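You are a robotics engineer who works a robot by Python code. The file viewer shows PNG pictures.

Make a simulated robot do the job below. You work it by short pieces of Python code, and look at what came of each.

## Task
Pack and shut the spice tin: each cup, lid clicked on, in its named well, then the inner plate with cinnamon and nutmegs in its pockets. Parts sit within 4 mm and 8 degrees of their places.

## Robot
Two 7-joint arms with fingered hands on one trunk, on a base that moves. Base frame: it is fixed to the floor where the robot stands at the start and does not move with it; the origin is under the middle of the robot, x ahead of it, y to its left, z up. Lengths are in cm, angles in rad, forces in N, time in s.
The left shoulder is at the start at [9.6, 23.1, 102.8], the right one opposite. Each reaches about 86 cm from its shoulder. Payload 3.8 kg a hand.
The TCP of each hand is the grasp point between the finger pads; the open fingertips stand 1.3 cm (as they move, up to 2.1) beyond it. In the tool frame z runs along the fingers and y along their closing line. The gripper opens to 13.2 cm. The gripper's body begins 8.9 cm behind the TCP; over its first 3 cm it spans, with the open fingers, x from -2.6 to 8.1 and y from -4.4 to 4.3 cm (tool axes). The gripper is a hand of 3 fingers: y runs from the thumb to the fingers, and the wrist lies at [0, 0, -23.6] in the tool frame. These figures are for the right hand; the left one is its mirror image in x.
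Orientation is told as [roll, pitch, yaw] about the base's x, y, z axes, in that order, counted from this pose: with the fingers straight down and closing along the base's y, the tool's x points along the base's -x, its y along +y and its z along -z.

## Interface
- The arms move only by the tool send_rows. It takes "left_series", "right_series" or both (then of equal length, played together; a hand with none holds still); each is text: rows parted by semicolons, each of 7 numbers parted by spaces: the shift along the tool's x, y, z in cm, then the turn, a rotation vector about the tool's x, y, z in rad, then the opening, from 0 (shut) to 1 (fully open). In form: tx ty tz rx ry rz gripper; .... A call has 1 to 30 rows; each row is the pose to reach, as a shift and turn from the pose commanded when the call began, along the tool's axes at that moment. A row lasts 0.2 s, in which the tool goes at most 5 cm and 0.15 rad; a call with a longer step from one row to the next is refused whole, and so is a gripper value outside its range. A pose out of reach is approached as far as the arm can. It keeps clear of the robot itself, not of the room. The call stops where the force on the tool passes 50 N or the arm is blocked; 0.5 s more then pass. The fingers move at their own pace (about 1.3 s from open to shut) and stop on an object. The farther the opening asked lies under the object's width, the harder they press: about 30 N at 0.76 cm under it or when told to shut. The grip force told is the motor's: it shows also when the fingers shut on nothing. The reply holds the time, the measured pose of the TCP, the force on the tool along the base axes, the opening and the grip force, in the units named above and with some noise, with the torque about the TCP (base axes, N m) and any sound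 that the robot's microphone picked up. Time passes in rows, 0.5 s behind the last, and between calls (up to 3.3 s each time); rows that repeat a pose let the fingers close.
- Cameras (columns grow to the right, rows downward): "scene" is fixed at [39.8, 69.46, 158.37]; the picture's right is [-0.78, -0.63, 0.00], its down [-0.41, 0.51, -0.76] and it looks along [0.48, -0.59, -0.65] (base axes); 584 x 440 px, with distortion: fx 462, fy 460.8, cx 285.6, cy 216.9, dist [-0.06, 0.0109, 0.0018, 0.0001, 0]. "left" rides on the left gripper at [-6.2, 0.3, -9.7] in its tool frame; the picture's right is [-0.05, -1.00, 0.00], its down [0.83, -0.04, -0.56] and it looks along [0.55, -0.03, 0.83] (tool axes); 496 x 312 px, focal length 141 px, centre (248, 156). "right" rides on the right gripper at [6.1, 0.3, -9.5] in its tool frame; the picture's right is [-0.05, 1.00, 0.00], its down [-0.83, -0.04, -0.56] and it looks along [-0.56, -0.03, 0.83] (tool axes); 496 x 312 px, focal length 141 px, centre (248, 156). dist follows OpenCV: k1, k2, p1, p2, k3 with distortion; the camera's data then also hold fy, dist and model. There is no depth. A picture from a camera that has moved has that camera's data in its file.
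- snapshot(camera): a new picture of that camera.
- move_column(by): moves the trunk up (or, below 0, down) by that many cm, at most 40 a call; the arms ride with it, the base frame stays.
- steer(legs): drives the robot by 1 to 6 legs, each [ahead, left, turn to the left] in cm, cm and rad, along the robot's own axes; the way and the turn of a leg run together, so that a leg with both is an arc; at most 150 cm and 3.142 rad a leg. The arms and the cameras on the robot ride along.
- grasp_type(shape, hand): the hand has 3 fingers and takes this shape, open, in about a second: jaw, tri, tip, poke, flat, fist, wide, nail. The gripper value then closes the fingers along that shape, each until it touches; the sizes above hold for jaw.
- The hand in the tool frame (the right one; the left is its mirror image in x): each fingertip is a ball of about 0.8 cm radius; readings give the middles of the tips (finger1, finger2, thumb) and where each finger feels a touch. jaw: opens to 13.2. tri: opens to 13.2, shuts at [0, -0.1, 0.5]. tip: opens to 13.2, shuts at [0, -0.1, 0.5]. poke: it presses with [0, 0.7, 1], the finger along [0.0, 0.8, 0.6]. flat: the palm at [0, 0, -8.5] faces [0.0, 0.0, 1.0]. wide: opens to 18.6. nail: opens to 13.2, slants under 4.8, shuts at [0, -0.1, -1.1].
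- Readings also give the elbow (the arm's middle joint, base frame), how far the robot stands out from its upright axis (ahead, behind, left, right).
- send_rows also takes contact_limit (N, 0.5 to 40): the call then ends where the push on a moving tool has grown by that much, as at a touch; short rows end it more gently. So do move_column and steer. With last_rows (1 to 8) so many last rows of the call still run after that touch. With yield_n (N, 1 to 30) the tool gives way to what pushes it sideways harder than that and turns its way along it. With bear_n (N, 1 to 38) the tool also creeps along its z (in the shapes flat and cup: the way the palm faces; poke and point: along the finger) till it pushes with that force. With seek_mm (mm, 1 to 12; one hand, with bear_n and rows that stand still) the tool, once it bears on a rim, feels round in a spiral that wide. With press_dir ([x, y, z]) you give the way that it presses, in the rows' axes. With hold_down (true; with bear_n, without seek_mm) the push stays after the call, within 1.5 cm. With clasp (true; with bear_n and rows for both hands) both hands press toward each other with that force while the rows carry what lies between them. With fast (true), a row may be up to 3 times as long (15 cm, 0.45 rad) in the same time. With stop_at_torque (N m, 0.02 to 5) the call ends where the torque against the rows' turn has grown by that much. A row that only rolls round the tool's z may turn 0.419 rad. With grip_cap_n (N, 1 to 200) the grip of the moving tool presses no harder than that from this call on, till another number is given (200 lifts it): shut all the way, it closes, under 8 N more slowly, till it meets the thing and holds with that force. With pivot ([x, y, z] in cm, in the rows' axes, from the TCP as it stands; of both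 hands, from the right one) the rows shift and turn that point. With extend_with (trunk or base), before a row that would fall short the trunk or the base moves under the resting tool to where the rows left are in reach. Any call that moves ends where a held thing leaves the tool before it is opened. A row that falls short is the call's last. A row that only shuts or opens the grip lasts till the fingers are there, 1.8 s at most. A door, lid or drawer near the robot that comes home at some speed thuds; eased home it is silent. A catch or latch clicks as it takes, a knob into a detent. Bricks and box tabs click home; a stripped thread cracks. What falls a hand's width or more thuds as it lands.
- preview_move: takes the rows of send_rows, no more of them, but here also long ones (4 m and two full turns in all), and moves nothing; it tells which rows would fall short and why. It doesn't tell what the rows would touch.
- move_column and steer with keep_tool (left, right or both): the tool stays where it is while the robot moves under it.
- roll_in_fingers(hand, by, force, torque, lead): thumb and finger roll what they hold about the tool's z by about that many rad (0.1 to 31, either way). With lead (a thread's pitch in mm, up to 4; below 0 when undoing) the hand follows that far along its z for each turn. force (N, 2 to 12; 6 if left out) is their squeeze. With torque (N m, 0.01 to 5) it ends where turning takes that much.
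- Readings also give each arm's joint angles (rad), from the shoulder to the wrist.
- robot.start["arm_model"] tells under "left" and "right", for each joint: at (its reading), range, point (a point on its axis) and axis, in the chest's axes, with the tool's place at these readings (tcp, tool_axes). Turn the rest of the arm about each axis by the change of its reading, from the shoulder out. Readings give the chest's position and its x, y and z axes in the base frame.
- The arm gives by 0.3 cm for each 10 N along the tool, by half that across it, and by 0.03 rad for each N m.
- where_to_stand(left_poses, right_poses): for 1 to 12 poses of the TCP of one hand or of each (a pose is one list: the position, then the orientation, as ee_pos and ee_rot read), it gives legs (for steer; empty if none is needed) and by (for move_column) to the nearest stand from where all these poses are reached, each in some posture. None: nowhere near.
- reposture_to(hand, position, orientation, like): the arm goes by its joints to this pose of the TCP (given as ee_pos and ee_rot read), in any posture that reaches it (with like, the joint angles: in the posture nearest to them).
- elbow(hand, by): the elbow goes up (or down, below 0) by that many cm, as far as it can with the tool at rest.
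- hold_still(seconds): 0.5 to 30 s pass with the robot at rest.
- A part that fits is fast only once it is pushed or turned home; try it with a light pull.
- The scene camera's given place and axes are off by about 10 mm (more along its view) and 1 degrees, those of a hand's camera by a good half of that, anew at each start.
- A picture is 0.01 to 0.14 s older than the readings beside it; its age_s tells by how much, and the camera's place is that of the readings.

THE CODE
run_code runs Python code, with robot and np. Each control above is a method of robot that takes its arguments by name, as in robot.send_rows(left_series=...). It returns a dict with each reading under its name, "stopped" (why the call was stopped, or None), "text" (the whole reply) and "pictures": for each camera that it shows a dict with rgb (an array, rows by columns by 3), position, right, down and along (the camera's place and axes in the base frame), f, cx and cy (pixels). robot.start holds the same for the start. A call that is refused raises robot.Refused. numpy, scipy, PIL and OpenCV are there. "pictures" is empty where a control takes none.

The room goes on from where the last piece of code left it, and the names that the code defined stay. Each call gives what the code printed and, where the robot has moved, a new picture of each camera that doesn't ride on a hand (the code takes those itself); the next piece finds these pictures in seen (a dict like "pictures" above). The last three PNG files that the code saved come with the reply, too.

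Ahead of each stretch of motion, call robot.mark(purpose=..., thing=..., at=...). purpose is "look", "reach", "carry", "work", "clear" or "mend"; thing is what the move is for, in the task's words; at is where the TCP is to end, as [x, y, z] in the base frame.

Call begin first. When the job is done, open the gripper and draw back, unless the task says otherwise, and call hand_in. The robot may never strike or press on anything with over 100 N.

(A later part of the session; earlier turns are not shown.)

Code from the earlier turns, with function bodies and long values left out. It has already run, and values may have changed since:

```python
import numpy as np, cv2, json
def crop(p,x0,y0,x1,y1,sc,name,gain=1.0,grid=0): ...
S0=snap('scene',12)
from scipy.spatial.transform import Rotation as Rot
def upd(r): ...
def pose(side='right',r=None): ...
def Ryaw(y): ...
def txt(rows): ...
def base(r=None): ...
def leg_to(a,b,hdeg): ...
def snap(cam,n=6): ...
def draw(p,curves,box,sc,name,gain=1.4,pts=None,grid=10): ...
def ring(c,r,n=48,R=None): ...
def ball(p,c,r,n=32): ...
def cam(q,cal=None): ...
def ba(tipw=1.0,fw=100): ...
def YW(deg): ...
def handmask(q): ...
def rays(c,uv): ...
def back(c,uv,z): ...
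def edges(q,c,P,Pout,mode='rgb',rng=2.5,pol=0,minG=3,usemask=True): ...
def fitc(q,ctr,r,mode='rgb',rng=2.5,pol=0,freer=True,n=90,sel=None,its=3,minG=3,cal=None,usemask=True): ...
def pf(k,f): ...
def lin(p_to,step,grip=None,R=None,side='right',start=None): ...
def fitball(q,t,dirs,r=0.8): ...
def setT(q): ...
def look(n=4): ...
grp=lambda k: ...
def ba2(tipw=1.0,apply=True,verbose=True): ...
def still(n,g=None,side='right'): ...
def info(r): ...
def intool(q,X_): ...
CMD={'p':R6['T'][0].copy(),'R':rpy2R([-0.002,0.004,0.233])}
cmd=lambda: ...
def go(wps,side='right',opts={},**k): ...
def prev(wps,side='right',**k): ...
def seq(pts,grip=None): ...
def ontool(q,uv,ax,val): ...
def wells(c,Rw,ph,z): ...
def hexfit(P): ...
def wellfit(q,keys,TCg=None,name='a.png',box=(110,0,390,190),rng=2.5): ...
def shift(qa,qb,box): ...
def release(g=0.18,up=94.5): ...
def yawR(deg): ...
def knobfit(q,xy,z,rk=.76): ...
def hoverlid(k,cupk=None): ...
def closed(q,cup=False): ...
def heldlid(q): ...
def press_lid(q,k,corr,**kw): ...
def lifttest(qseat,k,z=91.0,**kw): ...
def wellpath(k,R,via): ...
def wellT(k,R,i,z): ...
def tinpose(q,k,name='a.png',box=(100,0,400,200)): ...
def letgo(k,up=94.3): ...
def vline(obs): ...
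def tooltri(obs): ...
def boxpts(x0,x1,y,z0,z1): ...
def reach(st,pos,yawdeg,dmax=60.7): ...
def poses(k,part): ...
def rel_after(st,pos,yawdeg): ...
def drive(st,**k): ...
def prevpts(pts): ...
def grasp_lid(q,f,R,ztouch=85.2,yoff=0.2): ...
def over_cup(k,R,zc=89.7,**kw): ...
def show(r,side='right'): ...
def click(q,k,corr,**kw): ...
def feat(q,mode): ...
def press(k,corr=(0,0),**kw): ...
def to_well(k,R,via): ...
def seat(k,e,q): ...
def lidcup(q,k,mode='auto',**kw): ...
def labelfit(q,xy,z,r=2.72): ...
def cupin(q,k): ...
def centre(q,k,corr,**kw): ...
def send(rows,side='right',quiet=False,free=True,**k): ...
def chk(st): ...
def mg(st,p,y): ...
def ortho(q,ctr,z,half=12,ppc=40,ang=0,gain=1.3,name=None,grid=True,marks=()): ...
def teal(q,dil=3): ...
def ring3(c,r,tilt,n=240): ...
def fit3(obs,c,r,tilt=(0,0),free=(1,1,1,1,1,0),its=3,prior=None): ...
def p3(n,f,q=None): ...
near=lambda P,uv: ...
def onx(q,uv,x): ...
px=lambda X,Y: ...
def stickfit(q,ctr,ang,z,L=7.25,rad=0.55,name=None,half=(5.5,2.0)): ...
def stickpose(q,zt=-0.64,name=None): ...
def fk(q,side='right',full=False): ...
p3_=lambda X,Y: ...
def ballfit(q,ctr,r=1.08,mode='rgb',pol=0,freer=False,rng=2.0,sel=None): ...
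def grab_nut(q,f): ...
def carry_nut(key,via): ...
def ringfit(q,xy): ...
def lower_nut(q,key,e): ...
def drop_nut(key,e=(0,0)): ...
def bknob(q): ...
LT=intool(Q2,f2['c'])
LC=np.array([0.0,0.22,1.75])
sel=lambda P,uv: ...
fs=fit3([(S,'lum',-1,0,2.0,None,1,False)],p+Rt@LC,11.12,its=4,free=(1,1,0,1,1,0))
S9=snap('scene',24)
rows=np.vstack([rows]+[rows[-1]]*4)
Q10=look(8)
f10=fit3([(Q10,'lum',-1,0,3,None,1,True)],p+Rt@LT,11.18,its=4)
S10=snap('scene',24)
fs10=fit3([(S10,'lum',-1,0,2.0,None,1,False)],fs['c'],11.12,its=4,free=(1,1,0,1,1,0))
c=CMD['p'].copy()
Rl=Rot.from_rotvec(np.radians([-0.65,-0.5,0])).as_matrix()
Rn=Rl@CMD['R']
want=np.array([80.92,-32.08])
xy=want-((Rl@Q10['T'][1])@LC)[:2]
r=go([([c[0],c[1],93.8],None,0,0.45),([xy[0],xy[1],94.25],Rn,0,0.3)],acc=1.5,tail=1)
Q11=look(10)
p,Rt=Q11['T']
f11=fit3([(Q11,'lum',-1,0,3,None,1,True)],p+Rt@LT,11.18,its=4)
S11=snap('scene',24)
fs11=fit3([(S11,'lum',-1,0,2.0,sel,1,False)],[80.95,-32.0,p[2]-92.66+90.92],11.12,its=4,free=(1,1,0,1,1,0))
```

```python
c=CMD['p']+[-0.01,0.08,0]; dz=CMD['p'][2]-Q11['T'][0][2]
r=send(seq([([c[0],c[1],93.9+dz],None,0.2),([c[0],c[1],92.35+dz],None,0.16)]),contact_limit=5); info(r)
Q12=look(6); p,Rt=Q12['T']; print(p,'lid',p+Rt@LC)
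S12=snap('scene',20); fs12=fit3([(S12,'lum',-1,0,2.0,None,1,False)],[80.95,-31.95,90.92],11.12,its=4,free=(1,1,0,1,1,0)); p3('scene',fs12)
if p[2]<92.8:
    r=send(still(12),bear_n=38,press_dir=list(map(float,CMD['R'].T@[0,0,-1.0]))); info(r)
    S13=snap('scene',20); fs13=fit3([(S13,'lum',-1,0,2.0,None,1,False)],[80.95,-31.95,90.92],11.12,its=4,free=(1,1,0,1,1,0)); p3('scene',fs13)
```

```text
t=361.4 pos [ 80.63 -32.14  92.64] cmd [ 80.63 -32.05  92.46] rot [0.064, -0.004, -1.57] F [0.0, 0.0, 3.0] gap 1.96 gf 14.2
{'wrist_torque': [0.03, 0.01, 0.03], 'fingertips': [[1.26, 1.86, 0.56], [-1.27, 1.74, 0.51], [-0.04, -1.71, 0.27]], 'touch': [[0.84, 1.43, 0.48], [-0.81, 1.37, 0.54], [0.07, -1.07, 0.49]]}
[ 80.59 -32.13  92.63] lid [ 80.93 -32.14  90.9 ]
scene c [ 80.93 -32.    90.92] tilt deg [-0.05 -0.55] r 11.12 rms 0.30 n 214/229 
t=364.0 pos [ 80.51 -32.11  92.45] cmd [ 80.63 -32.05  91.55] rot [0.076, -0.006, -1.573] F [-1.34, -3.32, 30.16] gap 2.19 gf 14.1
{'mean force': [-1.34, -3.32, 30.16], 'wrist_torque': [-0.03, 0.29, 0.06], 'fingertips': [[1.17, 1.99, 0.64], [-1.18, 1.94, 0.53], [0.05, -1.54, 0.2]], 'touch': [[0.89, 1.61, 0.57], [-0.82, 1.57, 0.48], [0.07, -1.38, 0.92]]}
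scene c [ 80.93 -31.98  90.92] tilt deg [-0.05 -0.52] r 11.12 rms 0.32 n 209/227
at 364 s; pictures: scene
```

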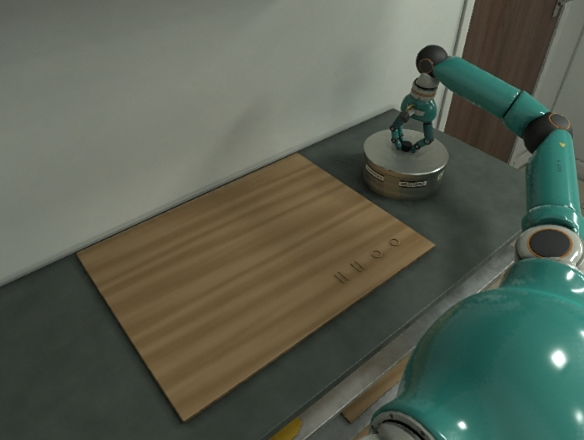

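```python
robot.mark(purpose='clear',thing='shut spice tin',at=[77.0,-14.0,101.0])
up=CMD['R'].T@[0,0,1.0]
rows=[np.r_[up*d,0,0,0,g] for d,g in ((0.5,0),(1.1,0),(1.6,0),(1.85,0),(1.85,0.3),(1.85,0.3))]
r=send(np.array(rows)); info(r)
if r['right_finger_gap']>3.2:
    CMD['p']=pose()[0]; c=CMD['p'].copy()
    wp=[(c+[0,0,3.5],None,0.32,1.2),(c+[-0.8,4,7],yawR(-88),0.45,2.5),((77,-14,101),yawR(-80),0.6,3.0)]
    rr=prev(wp)
    if 'every row is in reach' in rr['text']:
        r=go(wp,tail=1); info(r)
        SE=snap('scene',24); fe=fit3([(SE,'lum',-1,0,2.0,None,1,False)],[80.95,-31.95,90.92],11.12,its=4,free=(1,1,0,1,1,0)); p3('scene',fe)
        print('tin shift since start',shift(S0,SE,(396,178,428,190)))
        crop(SE,350,110,460,205,12,'b.png',1.6); QE=look(6); crop(QE,0,0,496,312,3,'a.png',1.4)
```

```text
t=366.5 pos [ 80.73 -31.76  92.64] cmd [ 80.63 -32.05  93.4 ] rot [0.064, -0.002, -1.571] F [2.11, -0.25, 6.91] gap 4.19 gf 0.1
{'mean force': [2.11, -0.25, 6.91], 'wrist_torque': [0.01, 0.23, -0.05], 'fingertips': [[1.16, 2.78, 0.64], [-1.19, 2.74, 0.54], [-0.04, -3.1, 0.44]], 'touch': [None, None, [0.11, -3.49, 1.4]]}
12 rows: every row is in reach
t=369.3 pos [ 76.87 -14.16 100.63] cmd [ 76.92 -14.1  100.78] rot [-0.003, -0.008, -1.396] F [-0.4, -0.1, -0.7] gap 7.82 gf 0.0
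{'wrist_torque': [-0.02, -0.01, -0.01], 'fingertips': [[1.22, 4.75, 0.56], [-1.23, 4.73, 0.6], [0.02, -4.84, 0.42]]}
scene c [ 80.94 -32.04  90.92] tilt deg [ 0.09 -0.45] r 11.12 rms 0.42 n 193/225 
tin shift since start (array([0.03, 0.03]), 0.26)
at 369 s; pictures: scene, b.png, a.png
```

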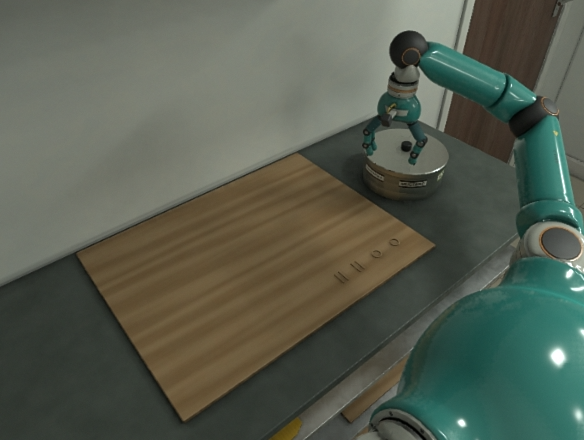

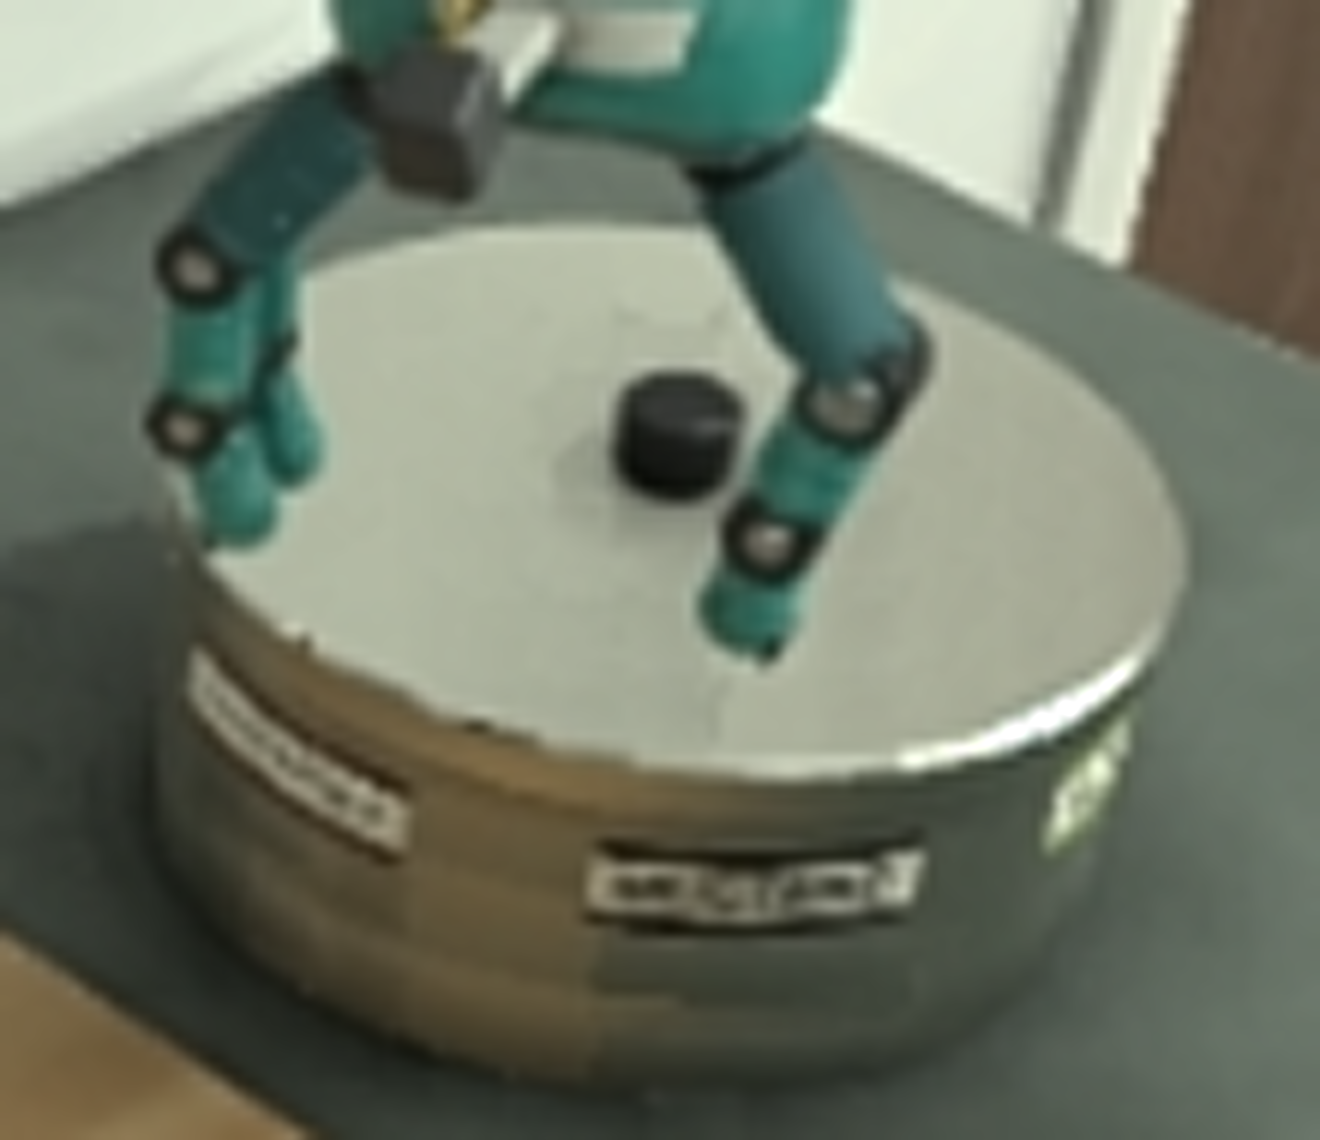

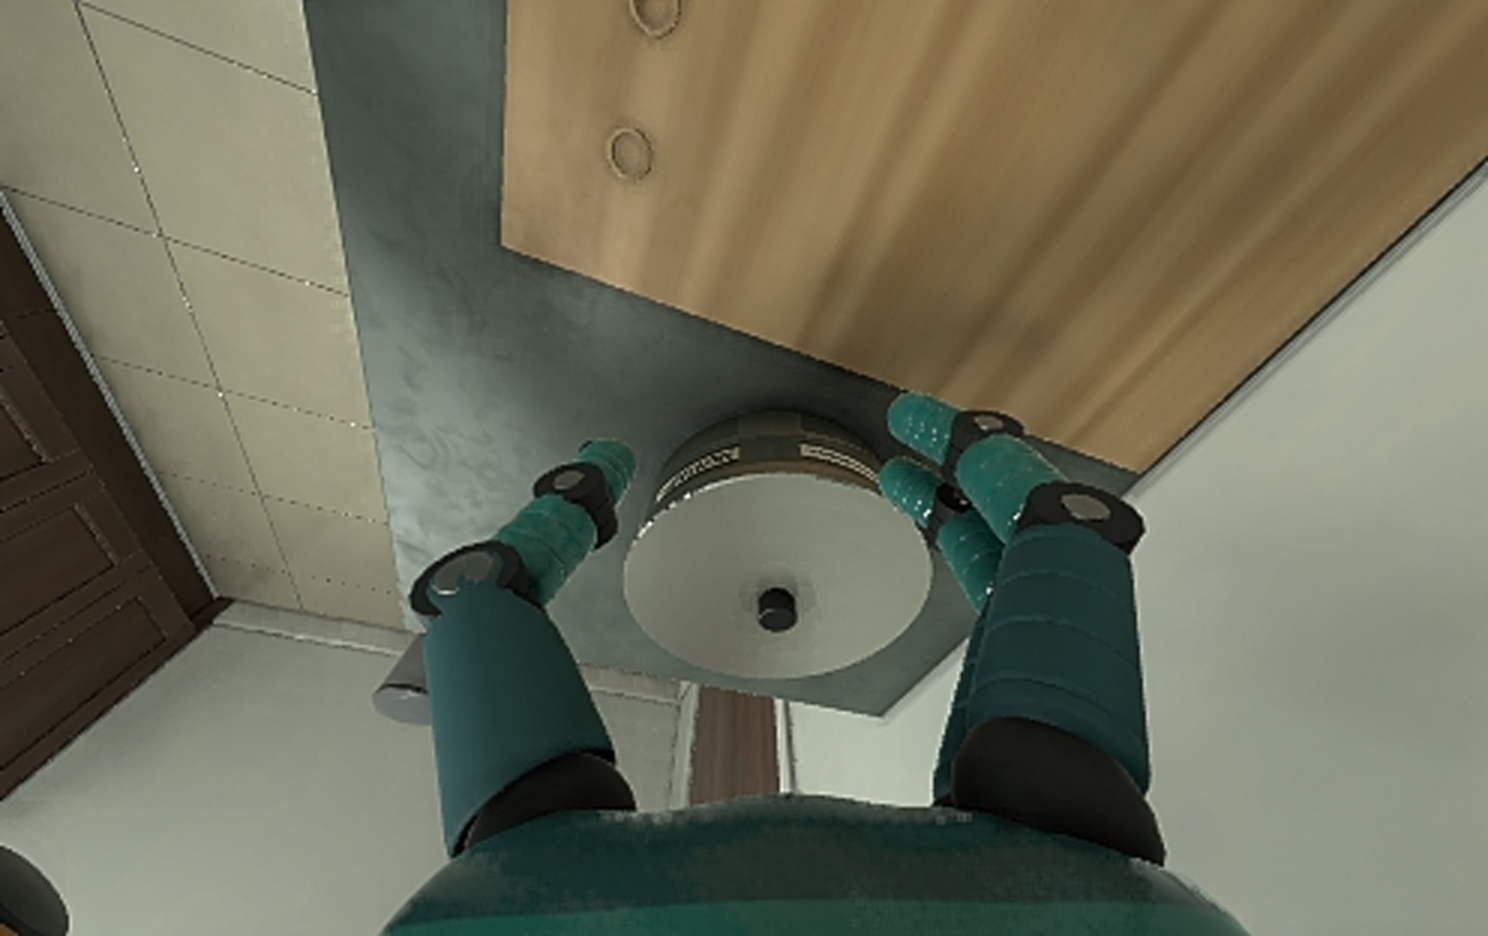

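Request:
hand_in()

```text
Handed in.
```

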